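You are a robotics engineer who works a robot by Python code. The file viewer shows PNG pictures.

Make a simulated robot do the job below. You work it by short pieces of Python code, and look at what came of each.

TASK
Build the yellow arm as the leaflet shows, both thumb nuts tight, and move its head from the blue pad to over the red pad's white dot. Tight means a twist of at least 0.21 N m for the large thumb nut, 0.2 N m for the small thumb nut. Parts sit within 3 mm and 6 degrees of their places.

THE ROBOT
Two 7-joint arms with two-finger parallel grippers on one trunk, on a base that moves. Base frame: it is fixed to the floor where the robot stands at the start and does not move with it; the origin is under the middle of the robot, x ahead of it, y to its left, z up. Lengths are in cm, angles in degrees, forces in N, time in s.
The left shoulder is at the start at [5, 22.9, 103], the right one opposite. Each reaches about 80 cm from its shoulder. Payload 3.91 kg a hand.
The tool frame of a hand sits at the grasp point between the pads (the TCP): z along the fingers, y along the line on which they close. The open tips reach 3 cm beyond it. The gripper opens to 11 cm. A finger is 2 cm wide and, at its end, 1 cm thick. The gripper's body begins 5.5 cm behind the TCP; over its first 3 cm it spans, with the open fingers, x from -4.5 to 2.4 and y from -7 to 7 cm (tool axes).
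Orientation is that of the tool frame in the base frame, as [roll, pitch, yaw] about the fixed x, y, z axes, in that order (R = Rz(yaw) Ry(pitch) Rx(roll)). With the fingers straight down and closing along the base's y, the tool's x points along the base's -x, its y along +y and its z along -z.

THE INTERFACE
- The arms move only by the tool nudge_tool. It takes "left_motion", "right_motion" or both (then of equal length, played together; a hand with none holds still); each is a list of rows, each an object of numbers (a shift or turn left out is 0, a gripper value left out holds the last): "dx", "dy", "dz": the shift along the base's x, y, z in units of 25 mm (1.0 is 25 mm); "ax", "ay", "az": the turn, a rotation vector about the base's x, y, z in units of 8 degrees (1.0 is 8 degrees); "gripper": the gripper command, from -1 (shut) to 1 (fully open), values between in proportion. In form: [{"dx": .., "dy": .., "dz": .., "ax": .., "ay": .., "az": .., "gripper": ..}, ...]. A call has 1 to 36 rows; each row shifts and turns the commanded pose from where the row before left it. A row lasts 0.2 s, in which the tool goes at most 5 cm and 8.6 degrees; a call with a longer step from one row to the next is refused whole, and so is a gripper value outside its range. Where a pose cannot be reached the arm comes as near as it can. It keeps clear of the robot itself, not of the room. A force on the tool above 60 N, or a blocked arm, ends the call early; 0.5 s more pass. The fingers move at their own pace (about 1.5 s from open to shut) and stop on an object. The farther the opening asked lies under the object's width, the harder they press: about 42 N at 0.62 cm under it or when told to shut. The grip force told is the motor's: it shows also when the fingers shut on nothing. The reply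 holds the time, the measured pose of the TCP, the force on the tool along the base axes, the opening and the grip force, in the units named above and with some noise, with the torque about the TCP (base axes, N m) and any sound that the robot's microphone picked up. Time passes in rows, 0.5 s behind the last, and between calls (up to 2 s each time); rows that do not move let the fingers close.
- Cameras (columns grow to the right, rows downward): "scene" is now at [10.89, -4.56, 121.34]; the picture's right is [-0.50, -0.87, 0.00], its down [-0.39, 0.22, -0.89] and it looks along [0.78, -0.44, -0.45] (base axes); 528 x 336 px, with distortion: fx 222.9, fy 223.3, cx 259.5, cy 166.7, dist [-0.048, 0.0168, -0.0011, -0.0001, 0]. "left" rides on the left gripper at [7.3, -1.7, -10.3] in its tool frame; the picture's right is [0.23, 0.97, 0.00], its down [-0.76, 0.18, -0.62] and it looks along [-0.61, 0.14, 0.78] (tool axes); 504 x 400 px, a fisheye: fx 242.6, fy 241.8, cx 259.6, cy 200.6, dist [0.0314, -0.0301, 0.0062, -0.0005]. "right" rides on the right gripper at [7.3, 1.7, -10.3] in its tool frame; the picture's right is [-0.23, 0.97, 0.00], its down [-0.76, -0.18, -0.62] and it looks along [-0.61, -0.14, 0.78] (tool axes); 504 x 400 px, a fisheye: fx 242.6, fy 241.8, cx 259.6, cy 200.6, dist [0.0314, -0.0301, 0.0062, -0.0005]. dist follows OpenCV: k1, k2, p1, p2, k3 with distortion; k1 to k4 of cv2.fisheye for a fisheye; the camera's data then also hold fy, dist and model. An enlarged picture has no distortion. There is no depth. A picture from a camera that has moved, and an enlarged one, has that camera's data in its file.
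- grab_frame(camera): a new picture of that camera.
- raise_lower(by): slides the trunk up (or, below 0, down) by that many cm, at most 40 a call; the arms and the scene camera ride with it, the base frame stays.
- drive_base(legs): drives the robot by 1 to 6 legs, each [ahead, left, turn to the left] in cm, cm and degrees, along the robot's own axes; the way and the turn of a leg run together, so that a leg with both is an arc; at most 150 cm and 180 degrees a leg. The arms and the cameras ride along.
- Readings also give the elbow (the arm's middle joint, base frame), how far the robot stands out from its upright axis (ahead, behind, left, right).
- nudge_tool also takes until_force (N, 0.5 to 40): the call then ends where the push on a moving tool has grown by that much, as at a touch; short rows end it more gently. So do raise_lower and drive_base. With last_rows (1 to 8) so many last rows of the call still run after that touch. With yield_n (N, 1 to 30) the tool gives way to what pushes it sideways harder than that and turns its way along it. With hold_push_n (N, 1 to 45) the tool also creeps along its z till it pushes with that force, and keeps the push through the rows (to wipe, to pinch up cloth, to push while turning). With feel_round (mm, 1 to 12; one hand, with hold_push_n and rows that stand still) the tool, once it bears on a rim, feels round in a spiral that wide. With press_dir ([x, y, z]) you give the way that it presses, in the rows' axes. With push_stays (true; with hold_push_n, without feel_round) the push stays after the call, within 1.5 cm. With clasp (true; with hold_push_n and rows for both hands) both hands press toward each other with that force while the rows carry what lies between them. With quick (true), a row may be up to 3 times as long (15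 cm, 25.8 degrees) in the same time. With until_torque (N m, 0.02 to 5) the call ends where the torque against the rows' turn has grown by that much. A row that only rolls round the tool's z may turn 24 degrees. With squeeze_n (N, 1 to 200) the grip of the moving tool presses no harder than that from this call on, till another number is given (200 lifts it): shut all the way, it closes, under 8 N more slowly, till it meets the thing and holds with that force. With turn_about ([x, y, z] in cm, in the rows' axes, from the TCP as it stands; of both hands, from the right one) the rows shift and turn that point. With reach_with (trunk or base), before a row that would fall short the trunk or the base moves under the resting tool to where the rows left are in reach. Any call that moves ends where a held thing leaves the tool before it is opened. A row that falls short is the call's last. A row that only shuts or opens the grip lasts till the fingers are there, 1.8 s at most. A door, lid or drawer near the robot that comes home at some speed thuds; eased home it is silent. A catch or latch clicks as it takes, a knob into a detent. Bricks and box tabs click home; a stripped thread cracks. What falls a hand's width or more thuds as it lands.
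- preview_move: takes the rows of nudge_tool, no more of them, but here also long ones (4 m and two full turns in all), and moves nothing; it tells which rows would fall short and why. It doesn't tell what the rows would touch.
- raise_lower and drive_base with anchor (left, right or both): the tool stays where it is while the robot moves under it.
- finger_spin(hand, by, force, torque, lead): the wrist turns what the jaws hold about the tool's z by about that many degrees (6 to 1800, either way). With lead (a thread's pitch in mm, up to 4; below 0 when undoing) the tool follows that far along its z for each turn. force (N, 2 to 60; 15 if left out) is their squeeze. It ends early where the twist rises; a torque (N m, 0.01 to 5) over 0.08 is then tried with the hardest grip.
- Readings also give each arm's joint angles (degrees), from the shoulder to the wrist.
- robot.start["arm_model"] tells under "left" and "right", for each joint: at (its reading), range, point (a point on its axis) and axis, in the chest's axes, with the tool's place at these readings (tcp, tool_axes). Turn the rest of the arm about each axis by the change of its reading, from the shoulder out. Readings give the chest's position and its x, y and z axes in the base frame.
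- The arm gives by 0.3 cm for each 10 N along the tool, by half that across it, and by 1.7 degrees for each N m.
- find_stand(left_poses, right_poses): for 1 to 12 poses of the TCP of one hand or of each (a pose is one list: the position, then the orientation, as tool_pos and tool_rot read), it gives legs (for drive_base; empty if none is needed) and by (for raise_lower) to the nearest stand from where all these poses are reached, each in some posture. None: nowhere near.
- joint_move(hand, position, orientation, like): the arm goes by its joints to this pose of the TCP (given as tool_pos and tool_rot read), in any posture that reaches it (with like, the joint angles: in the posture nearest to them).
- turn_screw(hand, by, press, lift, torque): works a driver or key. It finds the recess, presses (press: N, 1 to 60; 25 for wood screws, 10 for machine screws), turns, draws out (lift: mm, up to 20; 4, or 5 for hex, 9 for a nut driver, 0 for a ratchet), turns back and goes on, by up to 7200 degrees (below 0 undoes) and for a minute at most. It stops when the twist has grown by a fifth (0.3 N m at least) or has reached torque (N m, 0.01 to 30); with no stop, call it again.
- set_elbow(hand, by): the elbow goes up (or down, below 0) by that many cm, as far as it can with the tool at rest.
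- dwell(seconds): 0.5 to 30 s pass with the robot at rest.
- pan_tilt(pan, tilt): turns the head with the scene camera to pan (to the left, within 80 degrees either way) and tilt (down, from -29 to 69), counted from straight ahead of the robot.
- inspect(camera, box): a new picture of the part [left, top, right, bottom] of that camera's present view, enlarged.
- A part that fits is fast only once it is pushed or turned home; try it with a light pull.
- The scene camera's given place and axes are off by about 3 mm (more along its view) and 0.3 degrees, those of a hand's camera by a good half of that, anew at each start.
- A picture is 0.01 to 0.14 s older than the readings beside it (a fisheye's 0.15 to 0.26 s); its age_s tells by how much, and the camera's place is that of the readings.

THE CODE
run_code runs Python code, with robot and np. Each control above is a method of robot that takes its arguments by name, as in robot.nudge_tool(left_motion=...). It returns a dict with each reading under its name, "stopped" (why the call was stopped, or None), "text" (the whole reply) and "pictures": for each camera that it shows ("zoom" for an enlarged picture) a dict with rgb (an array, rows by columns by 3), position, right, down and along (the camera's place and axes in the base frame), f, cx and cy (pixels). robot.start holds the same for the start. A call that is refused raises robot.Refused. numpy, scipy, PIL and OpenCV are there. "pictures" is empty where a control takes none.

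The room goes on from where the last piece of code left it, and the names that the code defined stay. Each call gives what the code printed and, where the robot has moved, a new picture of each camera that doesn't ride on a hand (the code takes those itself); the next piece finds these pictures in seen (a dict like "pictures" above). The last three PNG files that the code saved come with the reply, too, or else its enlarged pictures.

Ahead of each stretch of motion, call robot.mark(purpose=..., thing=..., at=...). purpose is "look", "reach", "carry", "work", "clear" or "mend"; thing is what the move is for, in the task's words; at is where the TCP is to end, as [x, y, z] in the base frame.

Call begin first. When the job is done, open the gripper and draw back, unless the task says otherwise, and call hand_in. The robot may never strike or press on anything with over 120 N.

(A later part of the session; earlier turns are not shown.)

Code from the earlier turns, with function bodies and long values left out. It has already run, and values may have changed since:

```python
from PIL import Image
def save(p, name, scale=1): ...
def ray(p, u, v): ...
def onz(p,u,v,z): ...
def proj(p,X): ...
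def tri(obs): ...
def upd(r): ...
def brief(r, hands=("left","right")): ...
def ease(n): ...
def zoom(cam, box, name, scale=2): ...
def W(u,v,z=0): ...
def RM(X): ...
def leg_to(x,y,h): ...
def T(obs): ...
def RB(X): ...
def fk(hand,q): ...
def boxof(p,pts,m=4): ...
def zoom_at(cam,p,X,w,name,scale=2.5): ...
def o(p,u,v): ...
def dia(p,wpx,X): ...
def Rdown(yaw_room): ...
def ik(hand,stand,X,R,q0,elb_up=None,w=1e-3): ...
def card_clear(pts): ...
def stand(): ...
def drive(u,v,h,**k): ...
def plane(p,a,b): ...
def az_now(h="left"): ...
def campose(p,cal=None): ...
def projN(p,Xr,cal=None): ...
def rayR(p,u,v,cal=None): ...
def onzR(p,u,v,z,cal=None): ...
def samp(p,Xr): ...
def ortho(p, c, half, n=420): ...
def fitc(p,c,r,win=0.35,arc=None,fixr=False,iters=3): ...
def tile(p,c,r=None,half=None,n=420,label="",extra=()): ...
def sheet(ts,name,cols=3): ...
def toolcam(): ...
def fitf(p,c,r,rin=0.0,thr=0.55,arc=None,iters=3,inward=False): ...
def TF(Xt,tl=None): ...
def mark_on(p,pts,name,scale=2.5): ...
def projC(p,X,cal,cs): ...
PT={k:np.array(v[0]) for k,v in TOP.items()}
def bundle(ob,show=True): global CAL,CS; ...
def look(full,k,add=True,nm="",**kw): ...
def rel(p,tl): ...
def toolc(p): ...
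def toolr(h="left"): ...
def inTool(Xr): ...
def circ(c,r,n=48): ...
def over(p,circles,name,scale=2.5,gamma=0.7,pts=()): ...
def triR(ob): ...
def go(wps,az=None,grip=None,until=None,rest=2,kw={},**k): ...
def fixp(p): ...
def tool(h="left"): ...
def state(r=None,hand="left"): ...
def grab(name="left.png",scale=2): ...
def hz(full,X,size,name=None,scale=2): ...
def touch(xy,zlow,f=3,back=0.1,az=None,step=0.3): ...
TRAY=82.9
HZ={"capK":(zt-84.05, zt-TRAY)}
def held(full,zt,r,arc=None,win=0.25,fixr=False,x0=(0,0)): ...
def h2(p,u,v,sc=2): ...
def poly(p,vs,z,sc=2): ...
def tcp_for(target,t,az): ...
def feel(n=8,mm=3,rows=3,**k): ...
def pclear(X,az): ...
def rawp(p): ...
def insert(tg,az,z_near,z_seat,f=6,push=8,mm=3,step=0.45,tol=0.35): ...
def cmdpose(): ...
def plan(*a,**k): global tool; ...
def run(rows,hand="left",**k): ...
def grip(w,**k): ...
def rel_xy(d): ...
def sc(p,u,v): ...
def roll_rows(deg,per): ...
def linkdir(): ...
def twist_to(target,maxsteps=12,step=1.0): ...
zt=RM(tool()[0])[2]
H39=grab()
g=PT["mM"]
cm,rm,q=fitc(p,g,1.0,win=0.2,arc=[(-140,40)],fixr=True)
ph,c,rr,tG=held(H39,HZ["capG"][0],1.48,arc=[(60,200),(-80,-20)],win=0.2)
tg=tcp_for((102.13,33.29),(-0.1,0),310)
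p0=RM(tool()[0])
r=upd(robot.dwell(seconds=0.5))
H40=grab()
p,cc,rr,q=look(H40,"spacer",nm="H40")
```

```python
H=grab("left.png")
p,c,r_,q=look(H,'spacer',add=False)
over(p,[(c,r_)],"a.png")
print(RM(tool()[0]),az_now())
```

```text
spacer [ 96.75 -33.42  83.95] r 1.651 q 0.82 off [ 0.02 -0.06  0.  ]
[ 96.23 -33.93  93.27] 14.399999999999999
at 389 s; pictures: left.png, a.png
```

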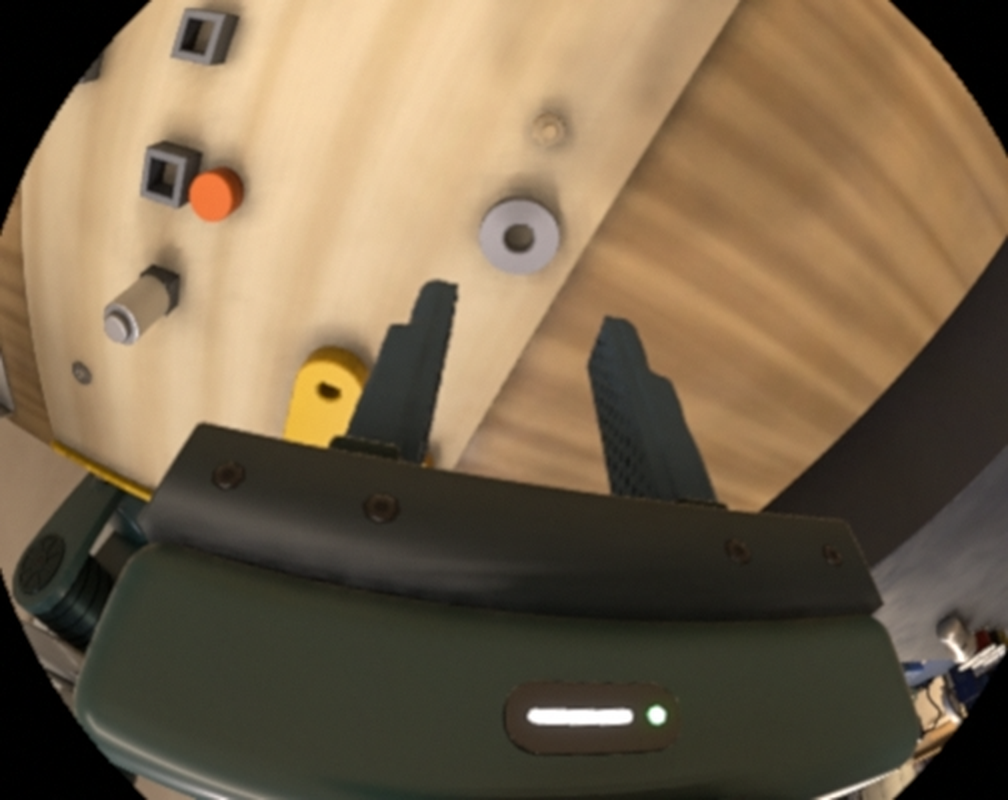

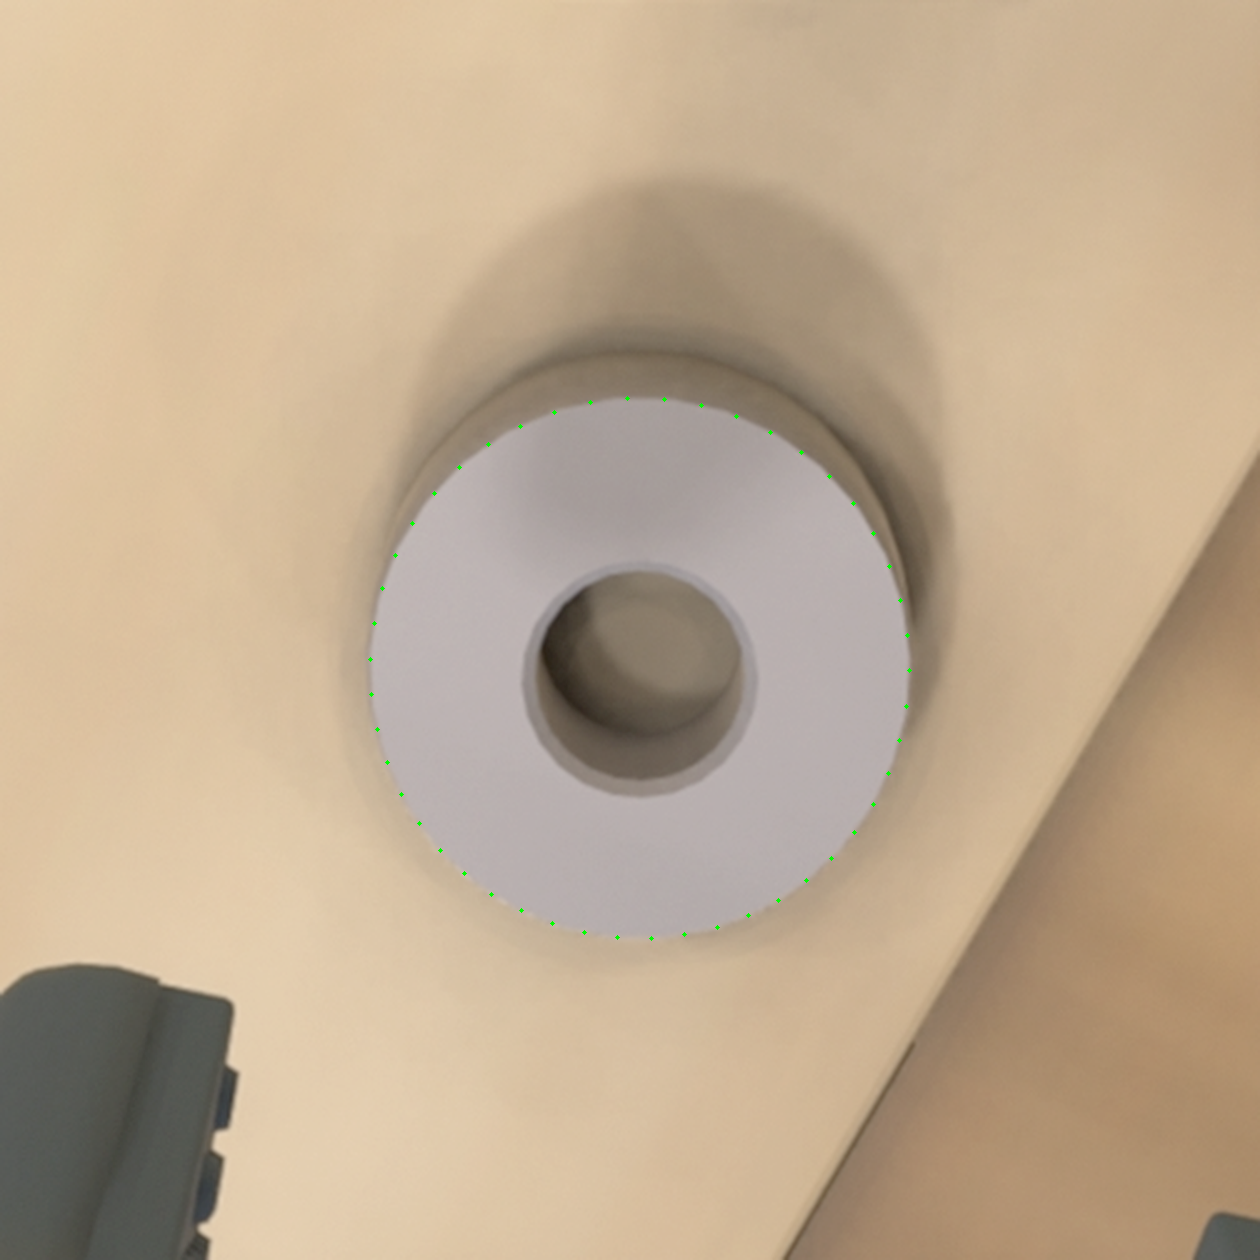

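```python
robot.mark(purpose="reach",thing="grey spacer",at=list(W(96.75,-33.42,86.05)))
r=go([(96.75,-33.42,89.5),(96.75,-33.42,86.05)],az=375,rest=1)
r=grip(0)
H=grab("left.png")
```

```text
t 390.4 tcp [ 96.66 -33.37  86.05] az 14.9 tilt 0.2 w 4.38 g 0.1 F [0.94 0.7  0.7 ] M [ 0.   -0.01  0.  ]
    j [77.3, 50.9, -117.1, 60.3, -77.8, 54.3, 84.5] elb [ 86.3 -11.  122.4] card 19.7 stand [ 33.9 -10.2 -62.1 127.7]
  >> left joints allow a turn about the tool's z of: [250.0, -90.0]
  >> stops so far: 1
t 391.0 tcp [ 96.55 -33.35  86.13] az 14.9 tilt 0.2 w 3.29 g 42.3 F [ 0.09 -0.29  0.2 ] M [ 0.03 -0.   -0.01]
    j [77.4, 51.0, -117.1, 60.4, -77.9, 54.3, 84.6] elb [ 86.  -11.1 122.1] card 19.7 stand [ 33.9 -10.2 -62.1 127.7]
  >> left joints allow a turn about the tool's z of: [250.0, -90.0]
  >> stops so far: 1
at 391 s; pictures: scene, left.png
```

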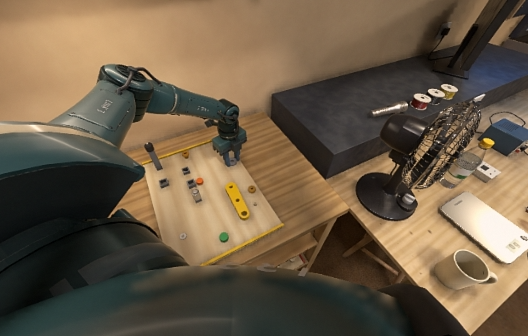

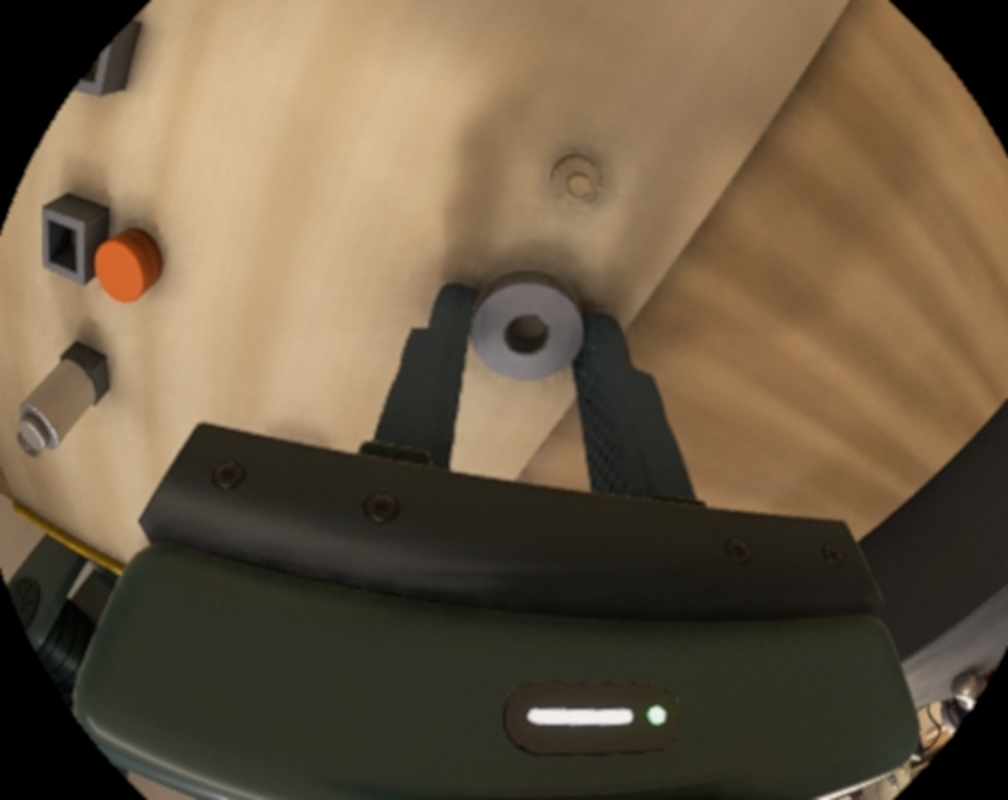

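```python
HZ['spacer']=(RM(tool()[0])[2]-83.95, RM(tool()[0])[2]-82.9); print(HZ['spacer'])
p,c,rr,t_sp=held(H,HZ['spacer'][0],1.65); over(p,[(c,rr)],"a.png",scale=1.5)
for X in [(97,-28,96),(98,-10,104),(98.5,10,107),(98.7,28.4,104.5),(98.7,28.4,99.1)]: print(X,pclear(X,375))
```

```text
(2.1799999999999926, 3.2299999999999898)
held [ 0.19 -0.01  2.18] r 1.655 q 0.90
(97, -28, 96) pred q[  91.   69. -116.   81.  -86.   66.   89.] err 0.0 elb [ 87.5  -2.2 127.1] card 19.9
(98, -10, 104) pred q[ 86. 102. -95. 100. -91.  81.  75.] err 0.0 elb [ 81.4  14.6 127.9] card 19.2
(98.5, 10, 107) pred q[ 73. 127. -89.  95. -81.  77.  44.] err 0.0 elb [ 72.   22.6 132.6] card 21.7
(98.7, 28.4, 104.5) pred q[  75.  130. -103.   66.  -71.   73.    9.] err 0.0 elb [ 70.2  23.7 131.9] card 19.9
(98.7, 28.4, 99.1) pred q[  80.  127. -113.   63.  -69.   66.    8.] err 0.0 elb [ 71.5  23.2 129.9] card 16.3
at 391 s; pictures: a.png
```

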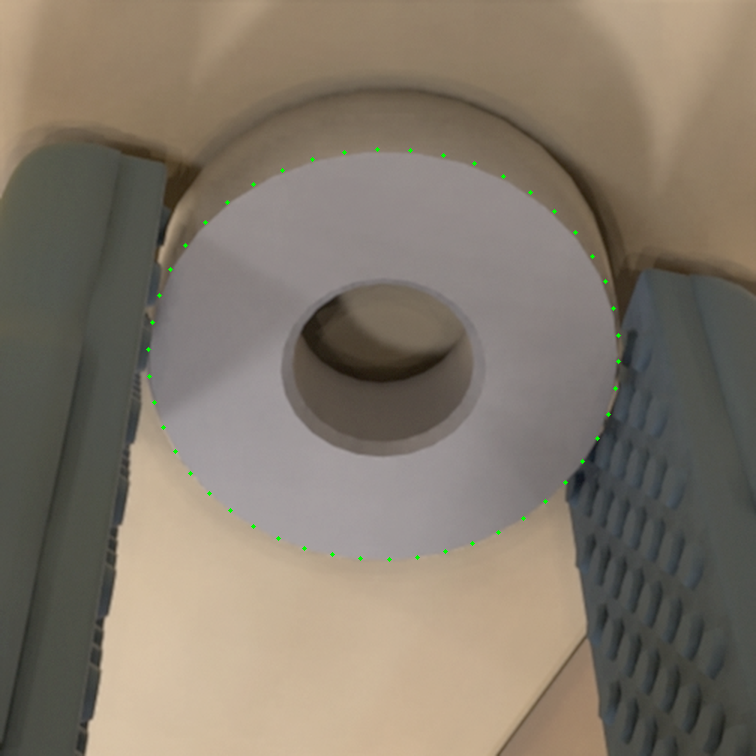

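```python
tg=tcp_for((98.72,28.41),t_sp,375); print(tg)
robot.mark(purpose="carry",thing="grey spacer",at=list(W(tg[0],tg[1],99.2)))
r=go([(96.6,-33.3,90),(97.5,-24,99),(98.3,-4,106),(98.5,18,108),(tg[0],tg[1],105.5)],az=375,rest=3)
H=grab("left.png")
p=hz(H,(98.72,28.41,98),9,"a.png")
```

```text
[98.54 28.35]
t 396.9 tcp [ 98.57  28.41 105.46] az 14.8 tilt 0.0 w 3.29 g 42.8 F [-0.84  0.37 -1.1 ] M [0.   0.02 0.03]
    j [102.6, 132.9, -93.3, 66.5, -100.3, 92.1, 10.7] elb [ 69.   24.3 124. ] card 15.9 stand [ 33.9 -10.2 -62.1 128.1]
  >> left joints allow a turn about the tool's z of: [180.0, -170.0]
  >> stops so far: 1
at 397 s; pictures: scene, left.png, a.png
```

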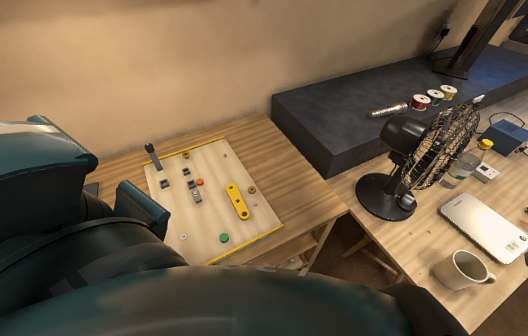

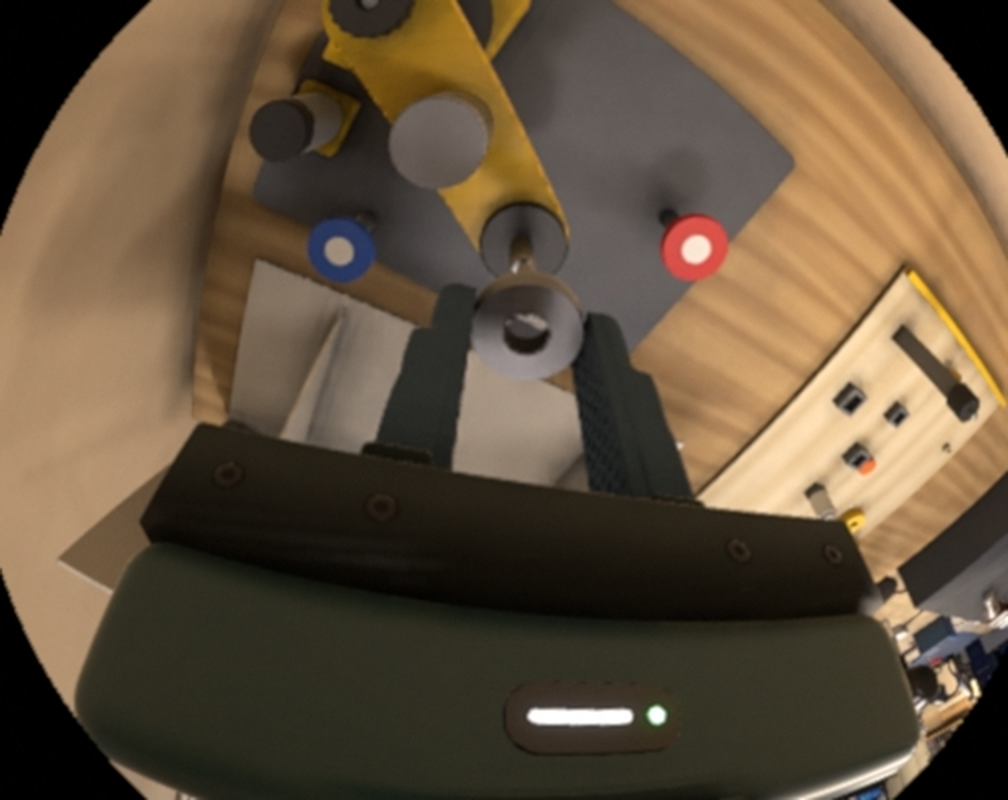

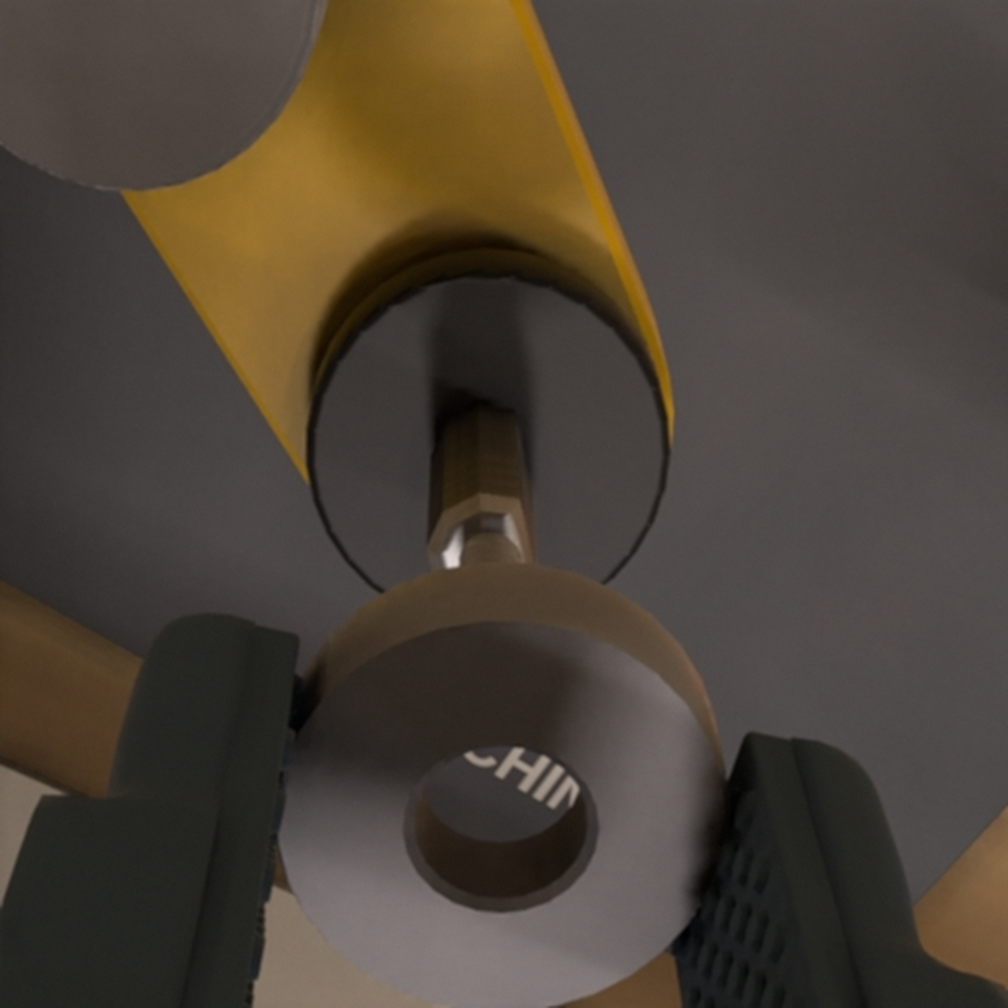

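```python
p=hz(H,(98.72,28.41,95.95),5.5)
c,rr,q=fitf(p,(98.72,28.41,95.95),1.8,rin=1.4,arc=[(-110,140)]); print(c,rr,q)
c2,rr2,q2=fitc(p,(98.72,28.41,95.95),1.8,win=0.25,arc=[(-110,140)]); print(c2,rr2,q2)
over(p,[(c,rr),(c2,rr2),((c2[0],c2[1],98.6),0.59)],"a.png",scale=2)
for k in ['red','blue']: look(H,k,nm='spacer hover')
p,c,rr,t_sp=held(H,HZ['spacer'][0],1.65,arc=[(100,290)])
```

```text
[98.77 28.53 95.95] 1.794148837388104 0.8095238095238095
[98.72 28.51 95.95] 1.844214854317406 0.7023809523809523
red [101.56  18.39  89.16] r 0.902 q 1.00 off [-0.06 -0.13  0.  ]
blue [91.55 37.01 89.08] r 0.909 q 1.00 off [-0.1   0.01  0.  ]
held [ 0.17 -0.01  2.18] r 1.638 q 0.89
at 397 s; pictures: a.png
```

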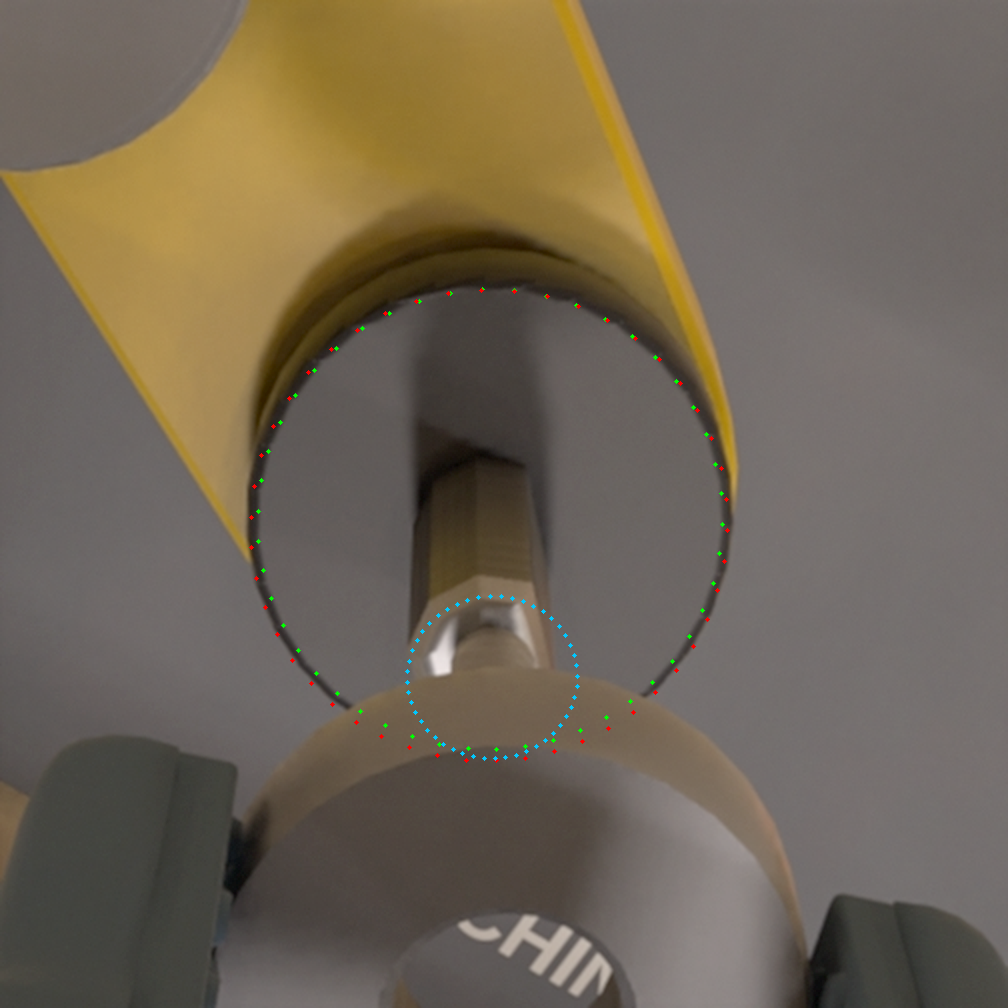

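```python
PIN=np.array([98.75,28.52])
tg=tcp_for(PIN,t_sp,375); print(tg)
r=insert(tg,375,103.6,99.18,f=5,push=7,mm=3)
H=grab("left.png"); p=hz(H,(PIN[0],PIN[1],97.5),7,"a.png")
```

```text
[98.59 28.46]
t 400.9 tcp [98.78 28.44 99.31] az 14.8 tilt 0.0 w 3.29 g 41.8 F [ 0.35 -0.1   1.1 ] M [ 0.    0.   -0.01]
    j [108.5, 132.8, -103.2, 63.3, -101.5, 85.0, 9.5] elb [ 69.1  23.9 121. ] card 11.8 stand [ 33.9 -10.2 -62.1 127.8]
  >> left joints allow a turn about the tool's z of: [180.0, -180.0]
  >> stops so far: 1
  >> stopped in row 17 (left hand): the force on the tool changed by as much as was asked; the commanded pose now lies on the row's line, as far along as the tool got
at 401 s; pictures: scene, left.png, a.png
```

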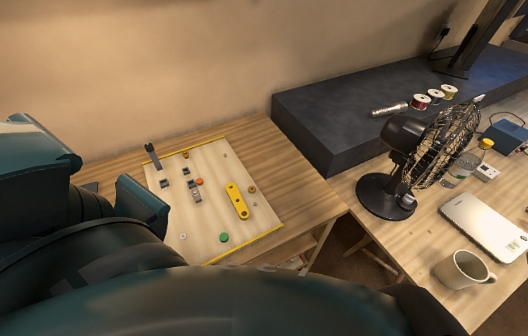

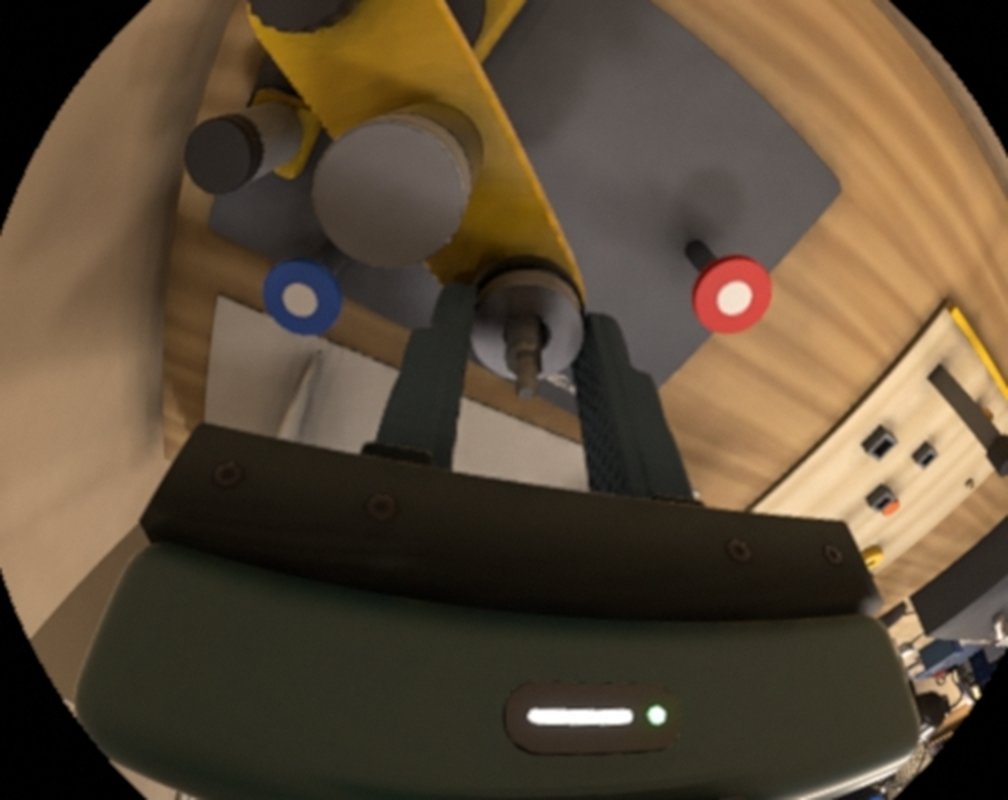

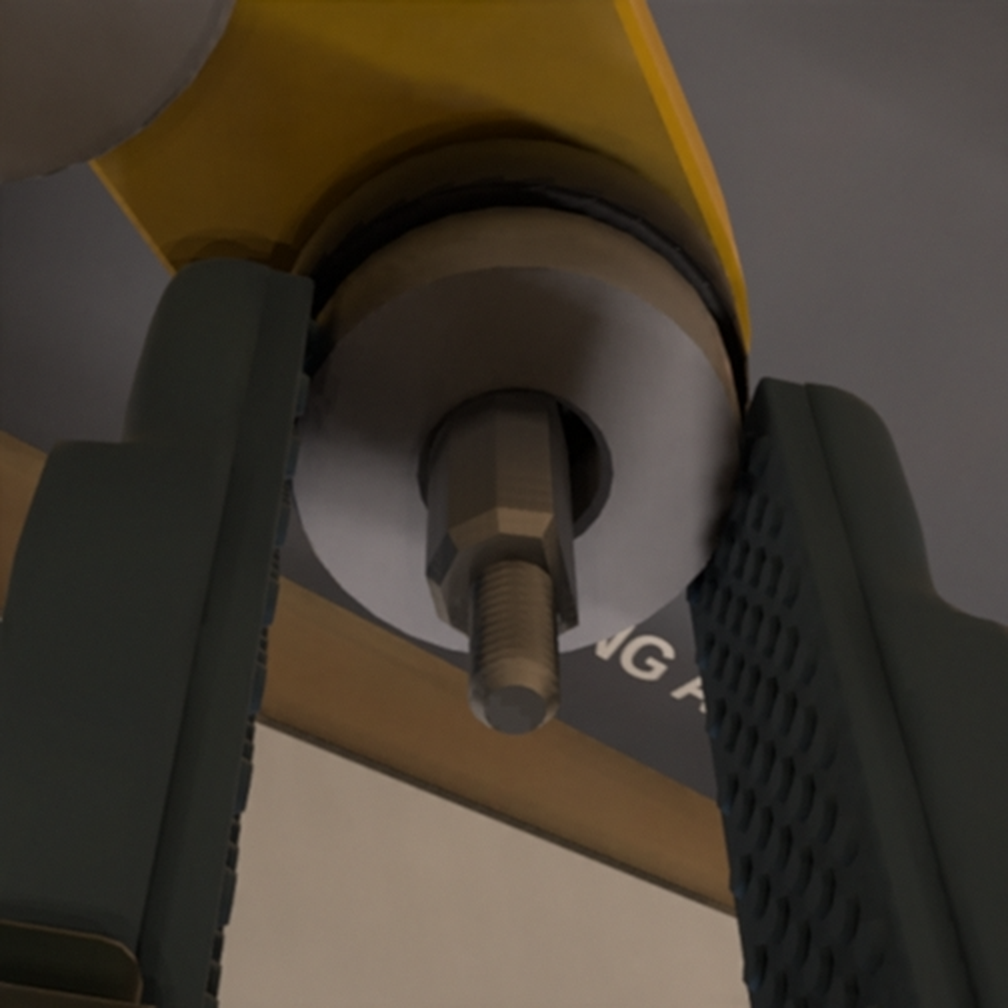

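```python
H=grab(None); pp=hz(H,(PIN[0],PIN[1],98.3),3.2,None)
im=np.array(Image.fromarray(pp["rgb"]).resize((pp["rgb"].shape[1]*2,pp["rgb"].shape[0]*2),Image.LANCZOS)); im=(255*np.clip(im/255.*1.6,0,1)**0.75).astype(np.uint8); Image.fromarray(im).save("a.png"); print(im.shape)
```

```text
(1008, 1008, 3)
at 401 s; pictures: a.png
```

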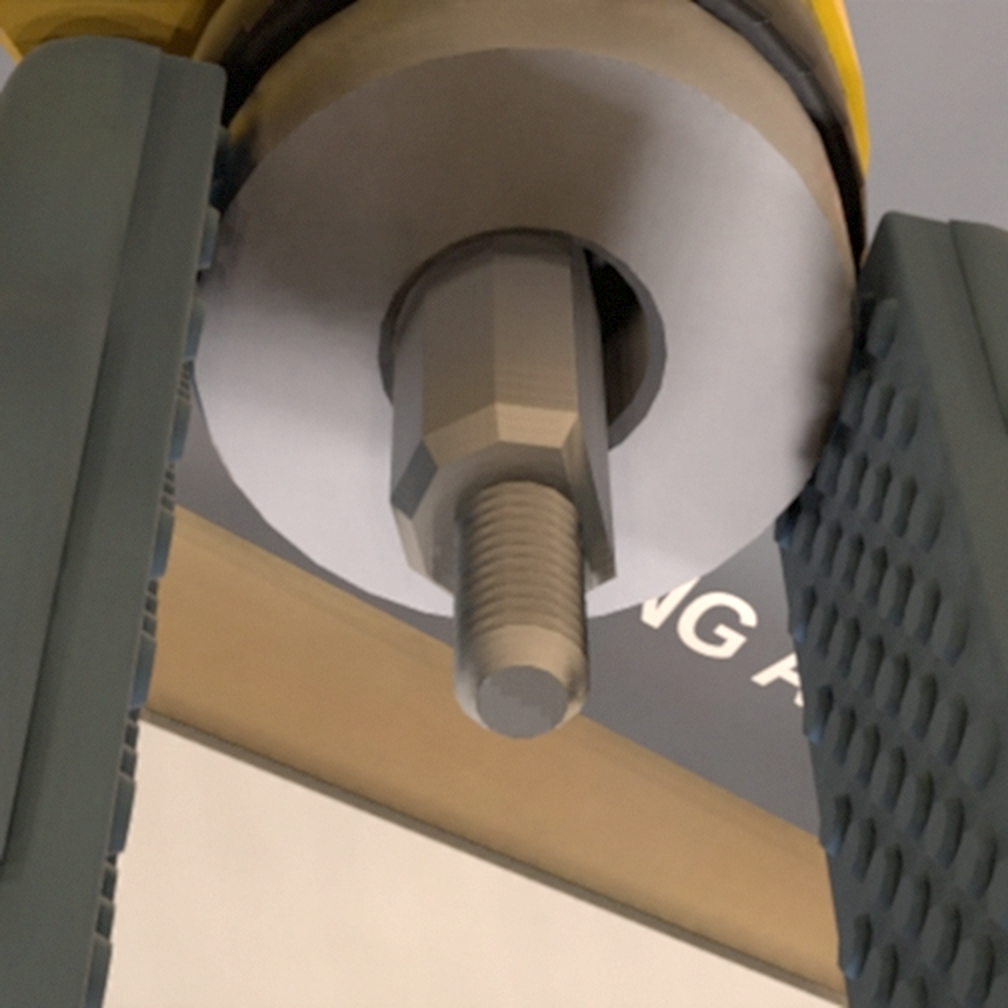

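```python
for z in (98.3,98.45):
    Y=np.array([onzR(*h2(pp,*a,2),z) for a in [(578,410),(496,403),(422,441),(390,503),(614,572)]]); 
    poly(pp,[(578,410),(496,403),(422,441),(390,503),(614,572)],z)
    d=Y[0]-Y[4]; print("flat edge dir",np.degrees(np.arctan2(d[1],d[0])),np.linalg.norm(d))
for z in (99.7,99.9,100.1): print(onzR(*h2(pp,521,702,2),z))
print(TF([0.17,-0.01,2.18]))
c,rr,q=fitc(pp,TF([0.17,-0.01,2.18]),0.72,win=0.08,arc=[(-100,-20),(60,110)]); print(c,rr,q)
# pitch: thread lines along front of stud
```

```text
[98.82 28.48  0.59] [   1.4   38.4   78.1  115.  -100.5] [0.6  0.59 0.58 0.6  0.59]
flat edge dir 39.935063914592725 0.925222241380756
[98.9  28.53  0.58] [   1.4   38.4   78.1  115.  -100.5] [0.59 0.58 0.57 0.59 0.58]
flat edge dir 39.93506391459245 0.9126985714153125
[98.75 28.45 99.7 ]
[98.89 28.53 99.9 ]
[ 99.02  28.6  100.1 ]
[98.94 28.5  97.13]
[98.94 28.51 97.13] 0.7197174178375118 0.8863636363636364
at 401 s; pictures: none, as the robot has not moved
```

```python
pt,Rt=tool()
def on_tool_x(p,px,py,xt,sc=2):
    o_,d=rayR(*h2(p,px,py,sc)); o_=inTool(o_); d=Rt.T@W(*d); return o_+d*(xt-o_[0])/d[0]
for a in [(622,320),(634,368),(654,376),(680,440),(700,498),(437,288),(428,328),(412,330),(395,385),(378,440)]:
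    print(a,on_tool_x(H,*a,1.0),on_tool_x(H,*a,0.5))
p=hz(H,(102.1,33.3,100.3),5); c,rr,q=fitc(p,(102.1,33.3,100.3),1.47,win=0.3); print(c,rr,q); over(p,[(c,rr)],"a.png",scale=1.5)
```

```text
(622, 320) [1.   2.78 2.92] [0.5  3.16 3.97]
(634, 368) [1.   2.62 0.25] [0.5  2.98 1.08]
(654, 376) [1.   3.16 0.06] [0.5  3.57 0.88]
(680, 440) [ 1.    3.23 -2.39] [ 0.5   3.65 -1.77]
(700, 498) [ 1.    3.24 -4.11] [ 0.5   3.65 -3.63]
(437, 288) [ 1.   -2.87  2.48] [ 0.5  -2.95  3.49]
(428, 328) [ 1.   -2.77  0.21] [ 0.5  -2.84  1.04]
(412, 330) [ 1.   -3.13 -0.02] [ 0.5  -3.22  0.79]
(395, 385) [ 1.   -3.08 -2.25] [ 0.5  -3.17 -1.61]
(378, 440) [ 1.   -3.06 -3.9 ] [ 0.5  -3.16 -3.4 ]
[102.11  33.32 100.3 ] 1.517947635336379 0.8444444444444444
at 401 s; pictures: a.png
```

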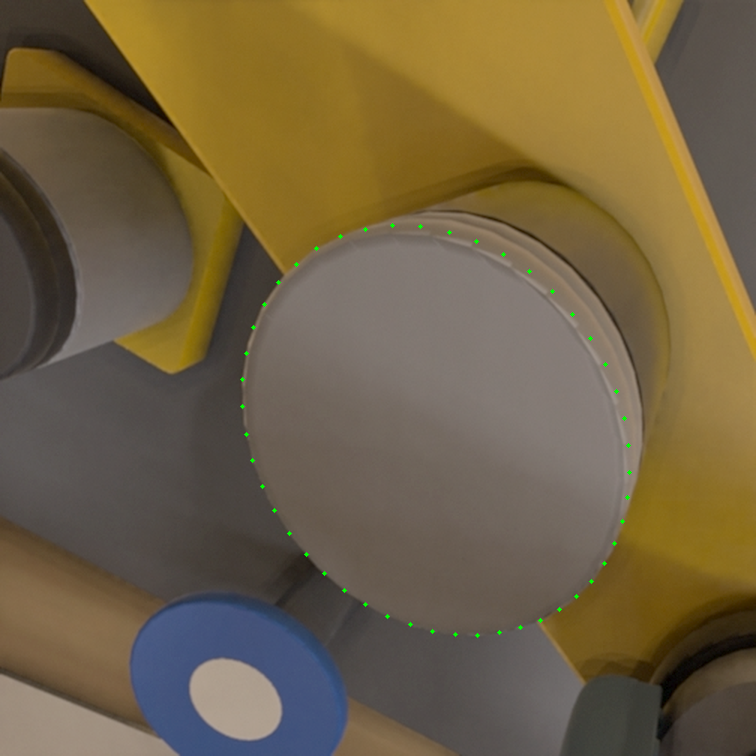

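```python
c=RM(cmdpose()[0])
robot.mark(purpose="clear",thing="grey spacer",at=list(W(c[0],c[1],105)))
r=grip(4.7)
robot.mark(purpose="reach",thing="link 2 (forearm)",at=list(W(83.9,-28.0,86.2)))
for X in [(97,-5,105),(90,-22,100),(83.5,-28,94),(83.9,-28,86.2)]: print(X,pclear(X,359))
r=go([(c[0],c[1],103.5),(98.5,24,106.5),(97,-4,106),(89,-23,100),(83.0,-28.0,94)],az=359,grip=4.7,rest=3)
H=grab("left.png")
```

```text
t 401.4 tcp [98.78 28.43 99.31] az 14.8 tilt 0.0 w 4.68 g 0.1 F [-0.12  0.07  0.  ] M [-0.03 -0.01 -0.01]
    j [108.5, 132.8, -103.2, 63.3, -101.5, 85.0, 9.5] elb [ 69.1  23.9 121. ] card 11.8 stand [ 33.9 -10.2 -62.1 127.8]
  >> left joints allow a turn about the tool's z of: [180.0, -180.0]
  >> stops so far: 1
(97, -5, 105) pred q[ 109.  113. -109.  104.  -97.   91.   53.] err 0.0 elb [ 77.9  18.2 123.8] card 15.8
(90, -22, 100) pred q[  95.   85. -112.  108.  -95.   74.   84.] err 0.0 elb [ 85.7   6.5 127.5] card 18.6
(83.5, -28, 94) pred q[  82.   71. -108.  108. -101.   66.  101.] err 0.0 elb [ 87.3  -0.9 125.5] card 18.3
(83.9, -28, 86.2) pred q[  70.   65. -107.   98. -106.   57.  101.] err 0.0 elb [ 87.   -3.3 122.1] card 16.2
t 407.1 tcp [ 82.72 -27.8   93.81] az -0.8 tilt 0.1 w 4.68 g 0.1 F [ 0.02 -0.41  0.3 ] M [ 0.03  0.02 -0.04]
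    j [91.8, 69.0, -121.6, 109.0, -99.9, 61.6, 103.8] elb [ 87.6  -1.7 127.5] card 20.1 stand [ 33.9 -10.2 -62.1 128.1]
  >> left joints allow a turn about the tool's z of: [270.0, -70.0]
  >> stops so far: 1
at 407 s; pictures: scene, left.png
```

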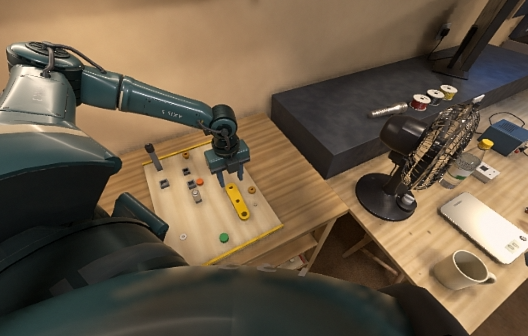

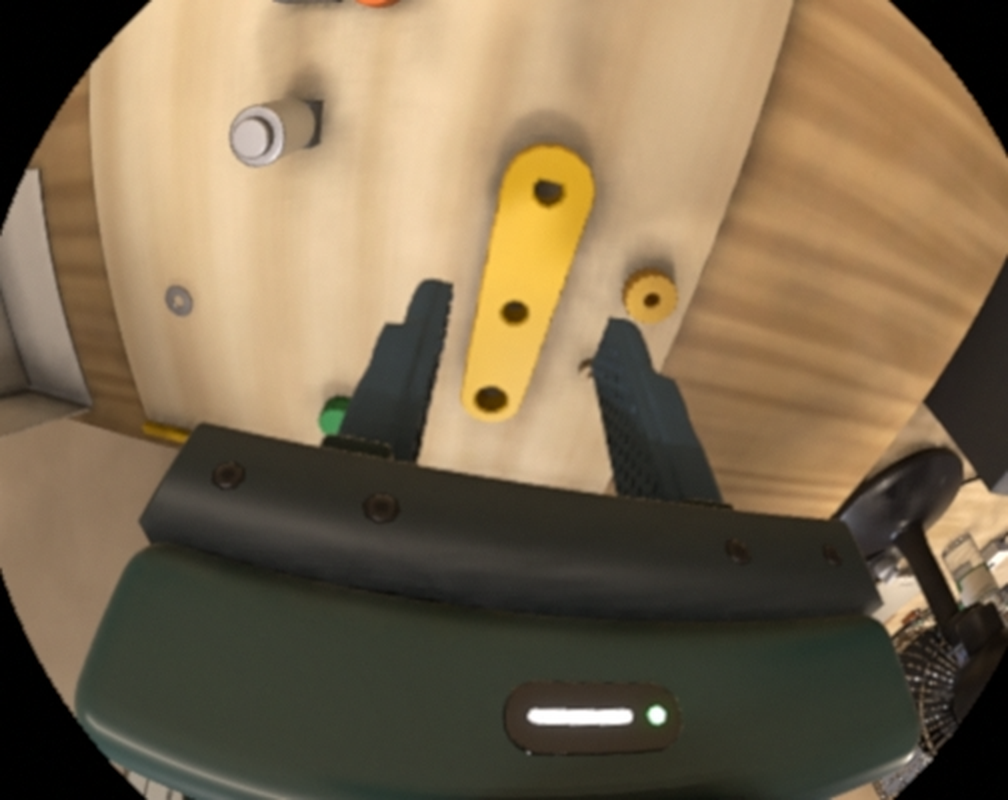

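```python
ZL=84.5
pa=hz(H,(85.4,-28.05,ZL),5,"a.png"); pb=hz(H,(79.7,-27.95,ZL),4.5); pc=hz(H,(74.5,-27.85,ZL),4.5)
cA,rA,q=fitc(pa,(85.4,-28.05,ZL),1.75,win=0.4,arc=[(-85,85)]); print("end",cA,rA,q)
cD,rD,q=fitf(pa,(cA[0],cA[1],ZL),0.7,rin=1.2,inward=True,arc=[(60,300)]); print("D",cD,rD,q)
cM,rM,q=fitf(pb,(79.7,-27.95,ZL),0.7,rin=1.15,inward=True); print("mid",cM,rM,q)
cB,rB,q=fitf(pc,(74.5,-27.85,ZL),0.9,rin=1.3,inward=True); print("bush",cB,rB,q)
over(pa,[(cA,rA),(cD,rD)],"a.png",scale=2); over(pb,[(cM,rM)],"b.png",scale=1.5); over(pc,[(cB,rB)],"c.png",scale=1.5)
for k in ['washS','motorS']: look(H,k,nm='l2 hover')
```

```text
end [ 85.43 -28.17  84.5 ] 1.9279867446256294 0.5789473684210527
D [ 85.58 -28.19  84.5 ] 0.7203730877953968 0.4625
mid [ 79.83 -28.03  84.5 ] 0.6847779146020073 1.0
bush [ 74.66 -27.9   84.5 ] 0.9245818961711637 0.9888888888888889
washS [76.7  -9.56 83.06] r 0.958 q 0.82 off [ 0.18 -0.18  0.  ]
motorS [ 86.77 -17.08  87.58] r 0.687 q 0.88 off [ 0.13 -0.08  0.  ]
at 407 s; pictures: a.png, b.png, c.png
```

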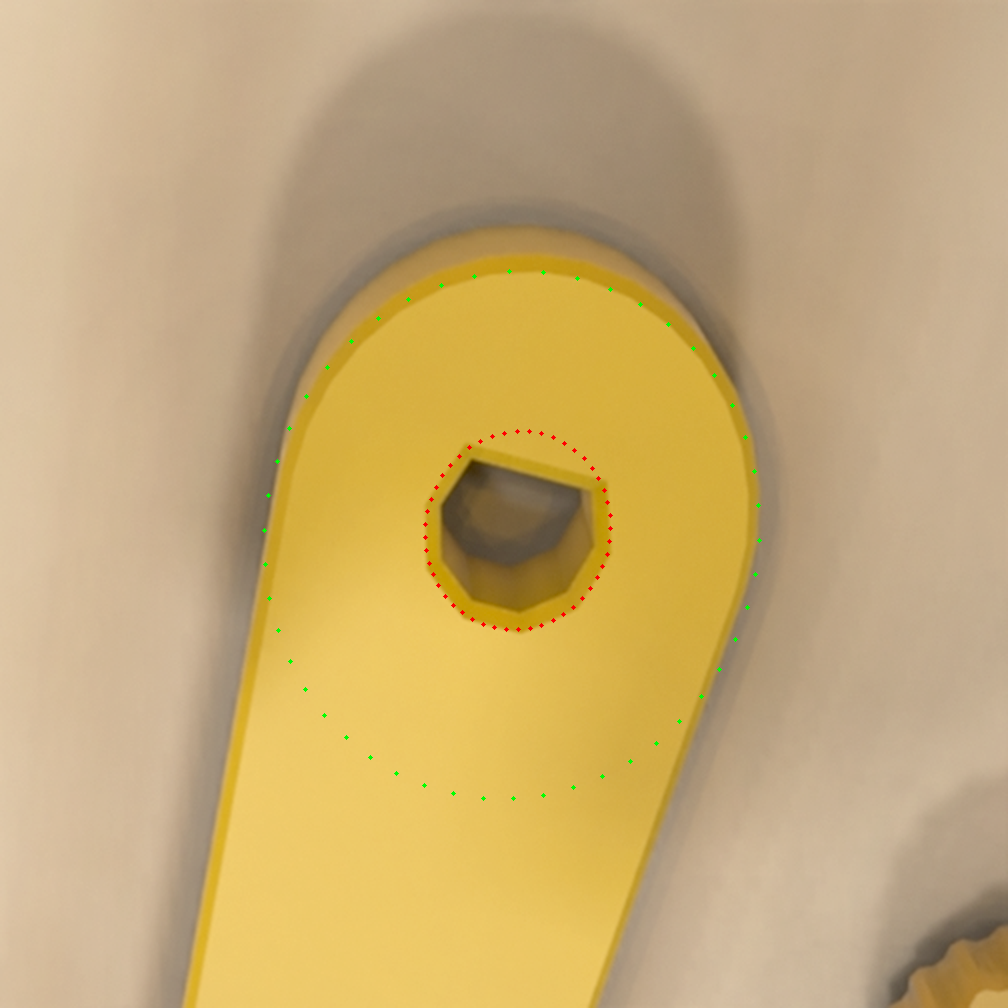

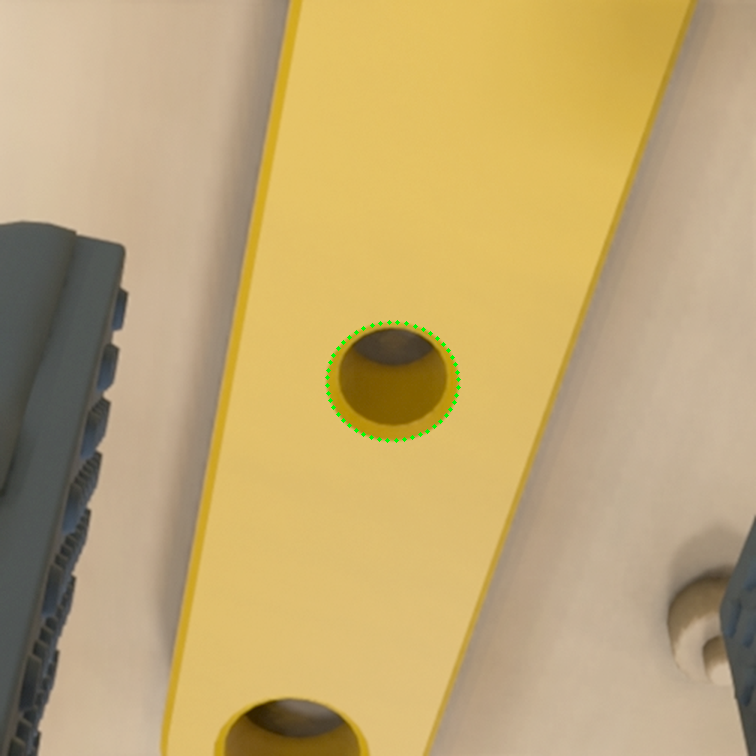

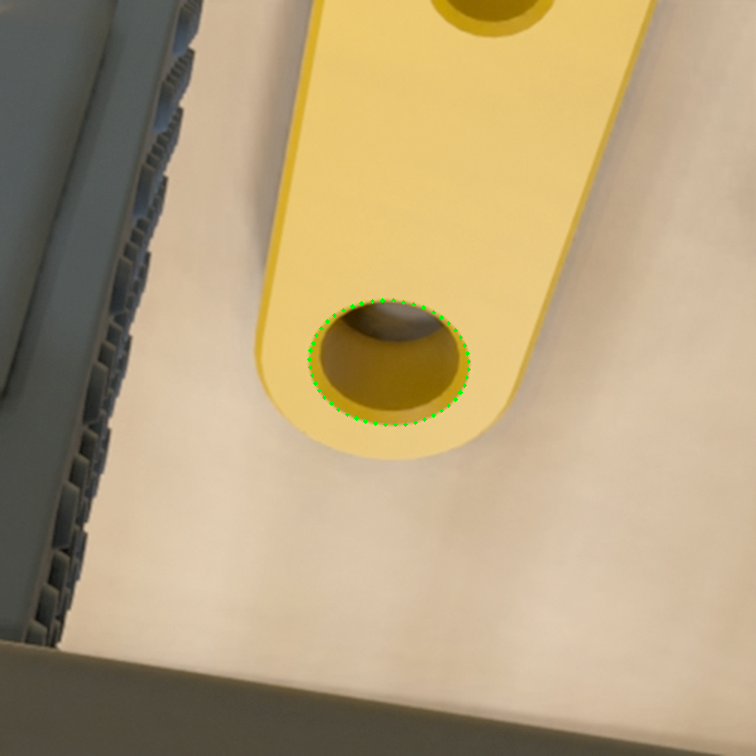

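```python
PT['washS']=np.array([76.62,-9.48,83.06]); PT['motorS']=np.array([86.72,-17.05,87.58])
a2=np.degrees(np.arctan2(cB[1]-cD[1],cB[0]-cD[0])); print(a2,np.linalg.norm(cB-cD),np.linalg.norm(cM-cD))
g=cD[:2]+1.6*np.array([np.cos(np.radians(a2)),np.sin(np.radians(a2))]); print(g)
r=go([(g[0],g[1],89.5),(g[0],g[1],86.2)],az=a2+180,grip=5.0,rest=2)
H=grab("left.png")
```

```text
178.48574675216582 10.921785272964403 5.753379490320221
[ 83.98 -28.14]
t 408.5 tcp [ 83.93 -28.19  86.11] az -1.3 tilt 0.1 w 4.98 g 0.0 F [ 0.38  0.12 -0.3 ] M [-0.01 -0.02 -0.02]
    j [80.6, 61.9, -122.4, 97.2, -101.6, 50.7, 101.7] elb [ 87.4  -5.5 124.7] card 18.8 stand [ 33.9 -10.2 -62.1 128.1]
  >> left joints allow a turn about the tool's z of: [270.0, -70.0]
  >> stops so far: 1
at 409 s; pictures: scene, left.png
```

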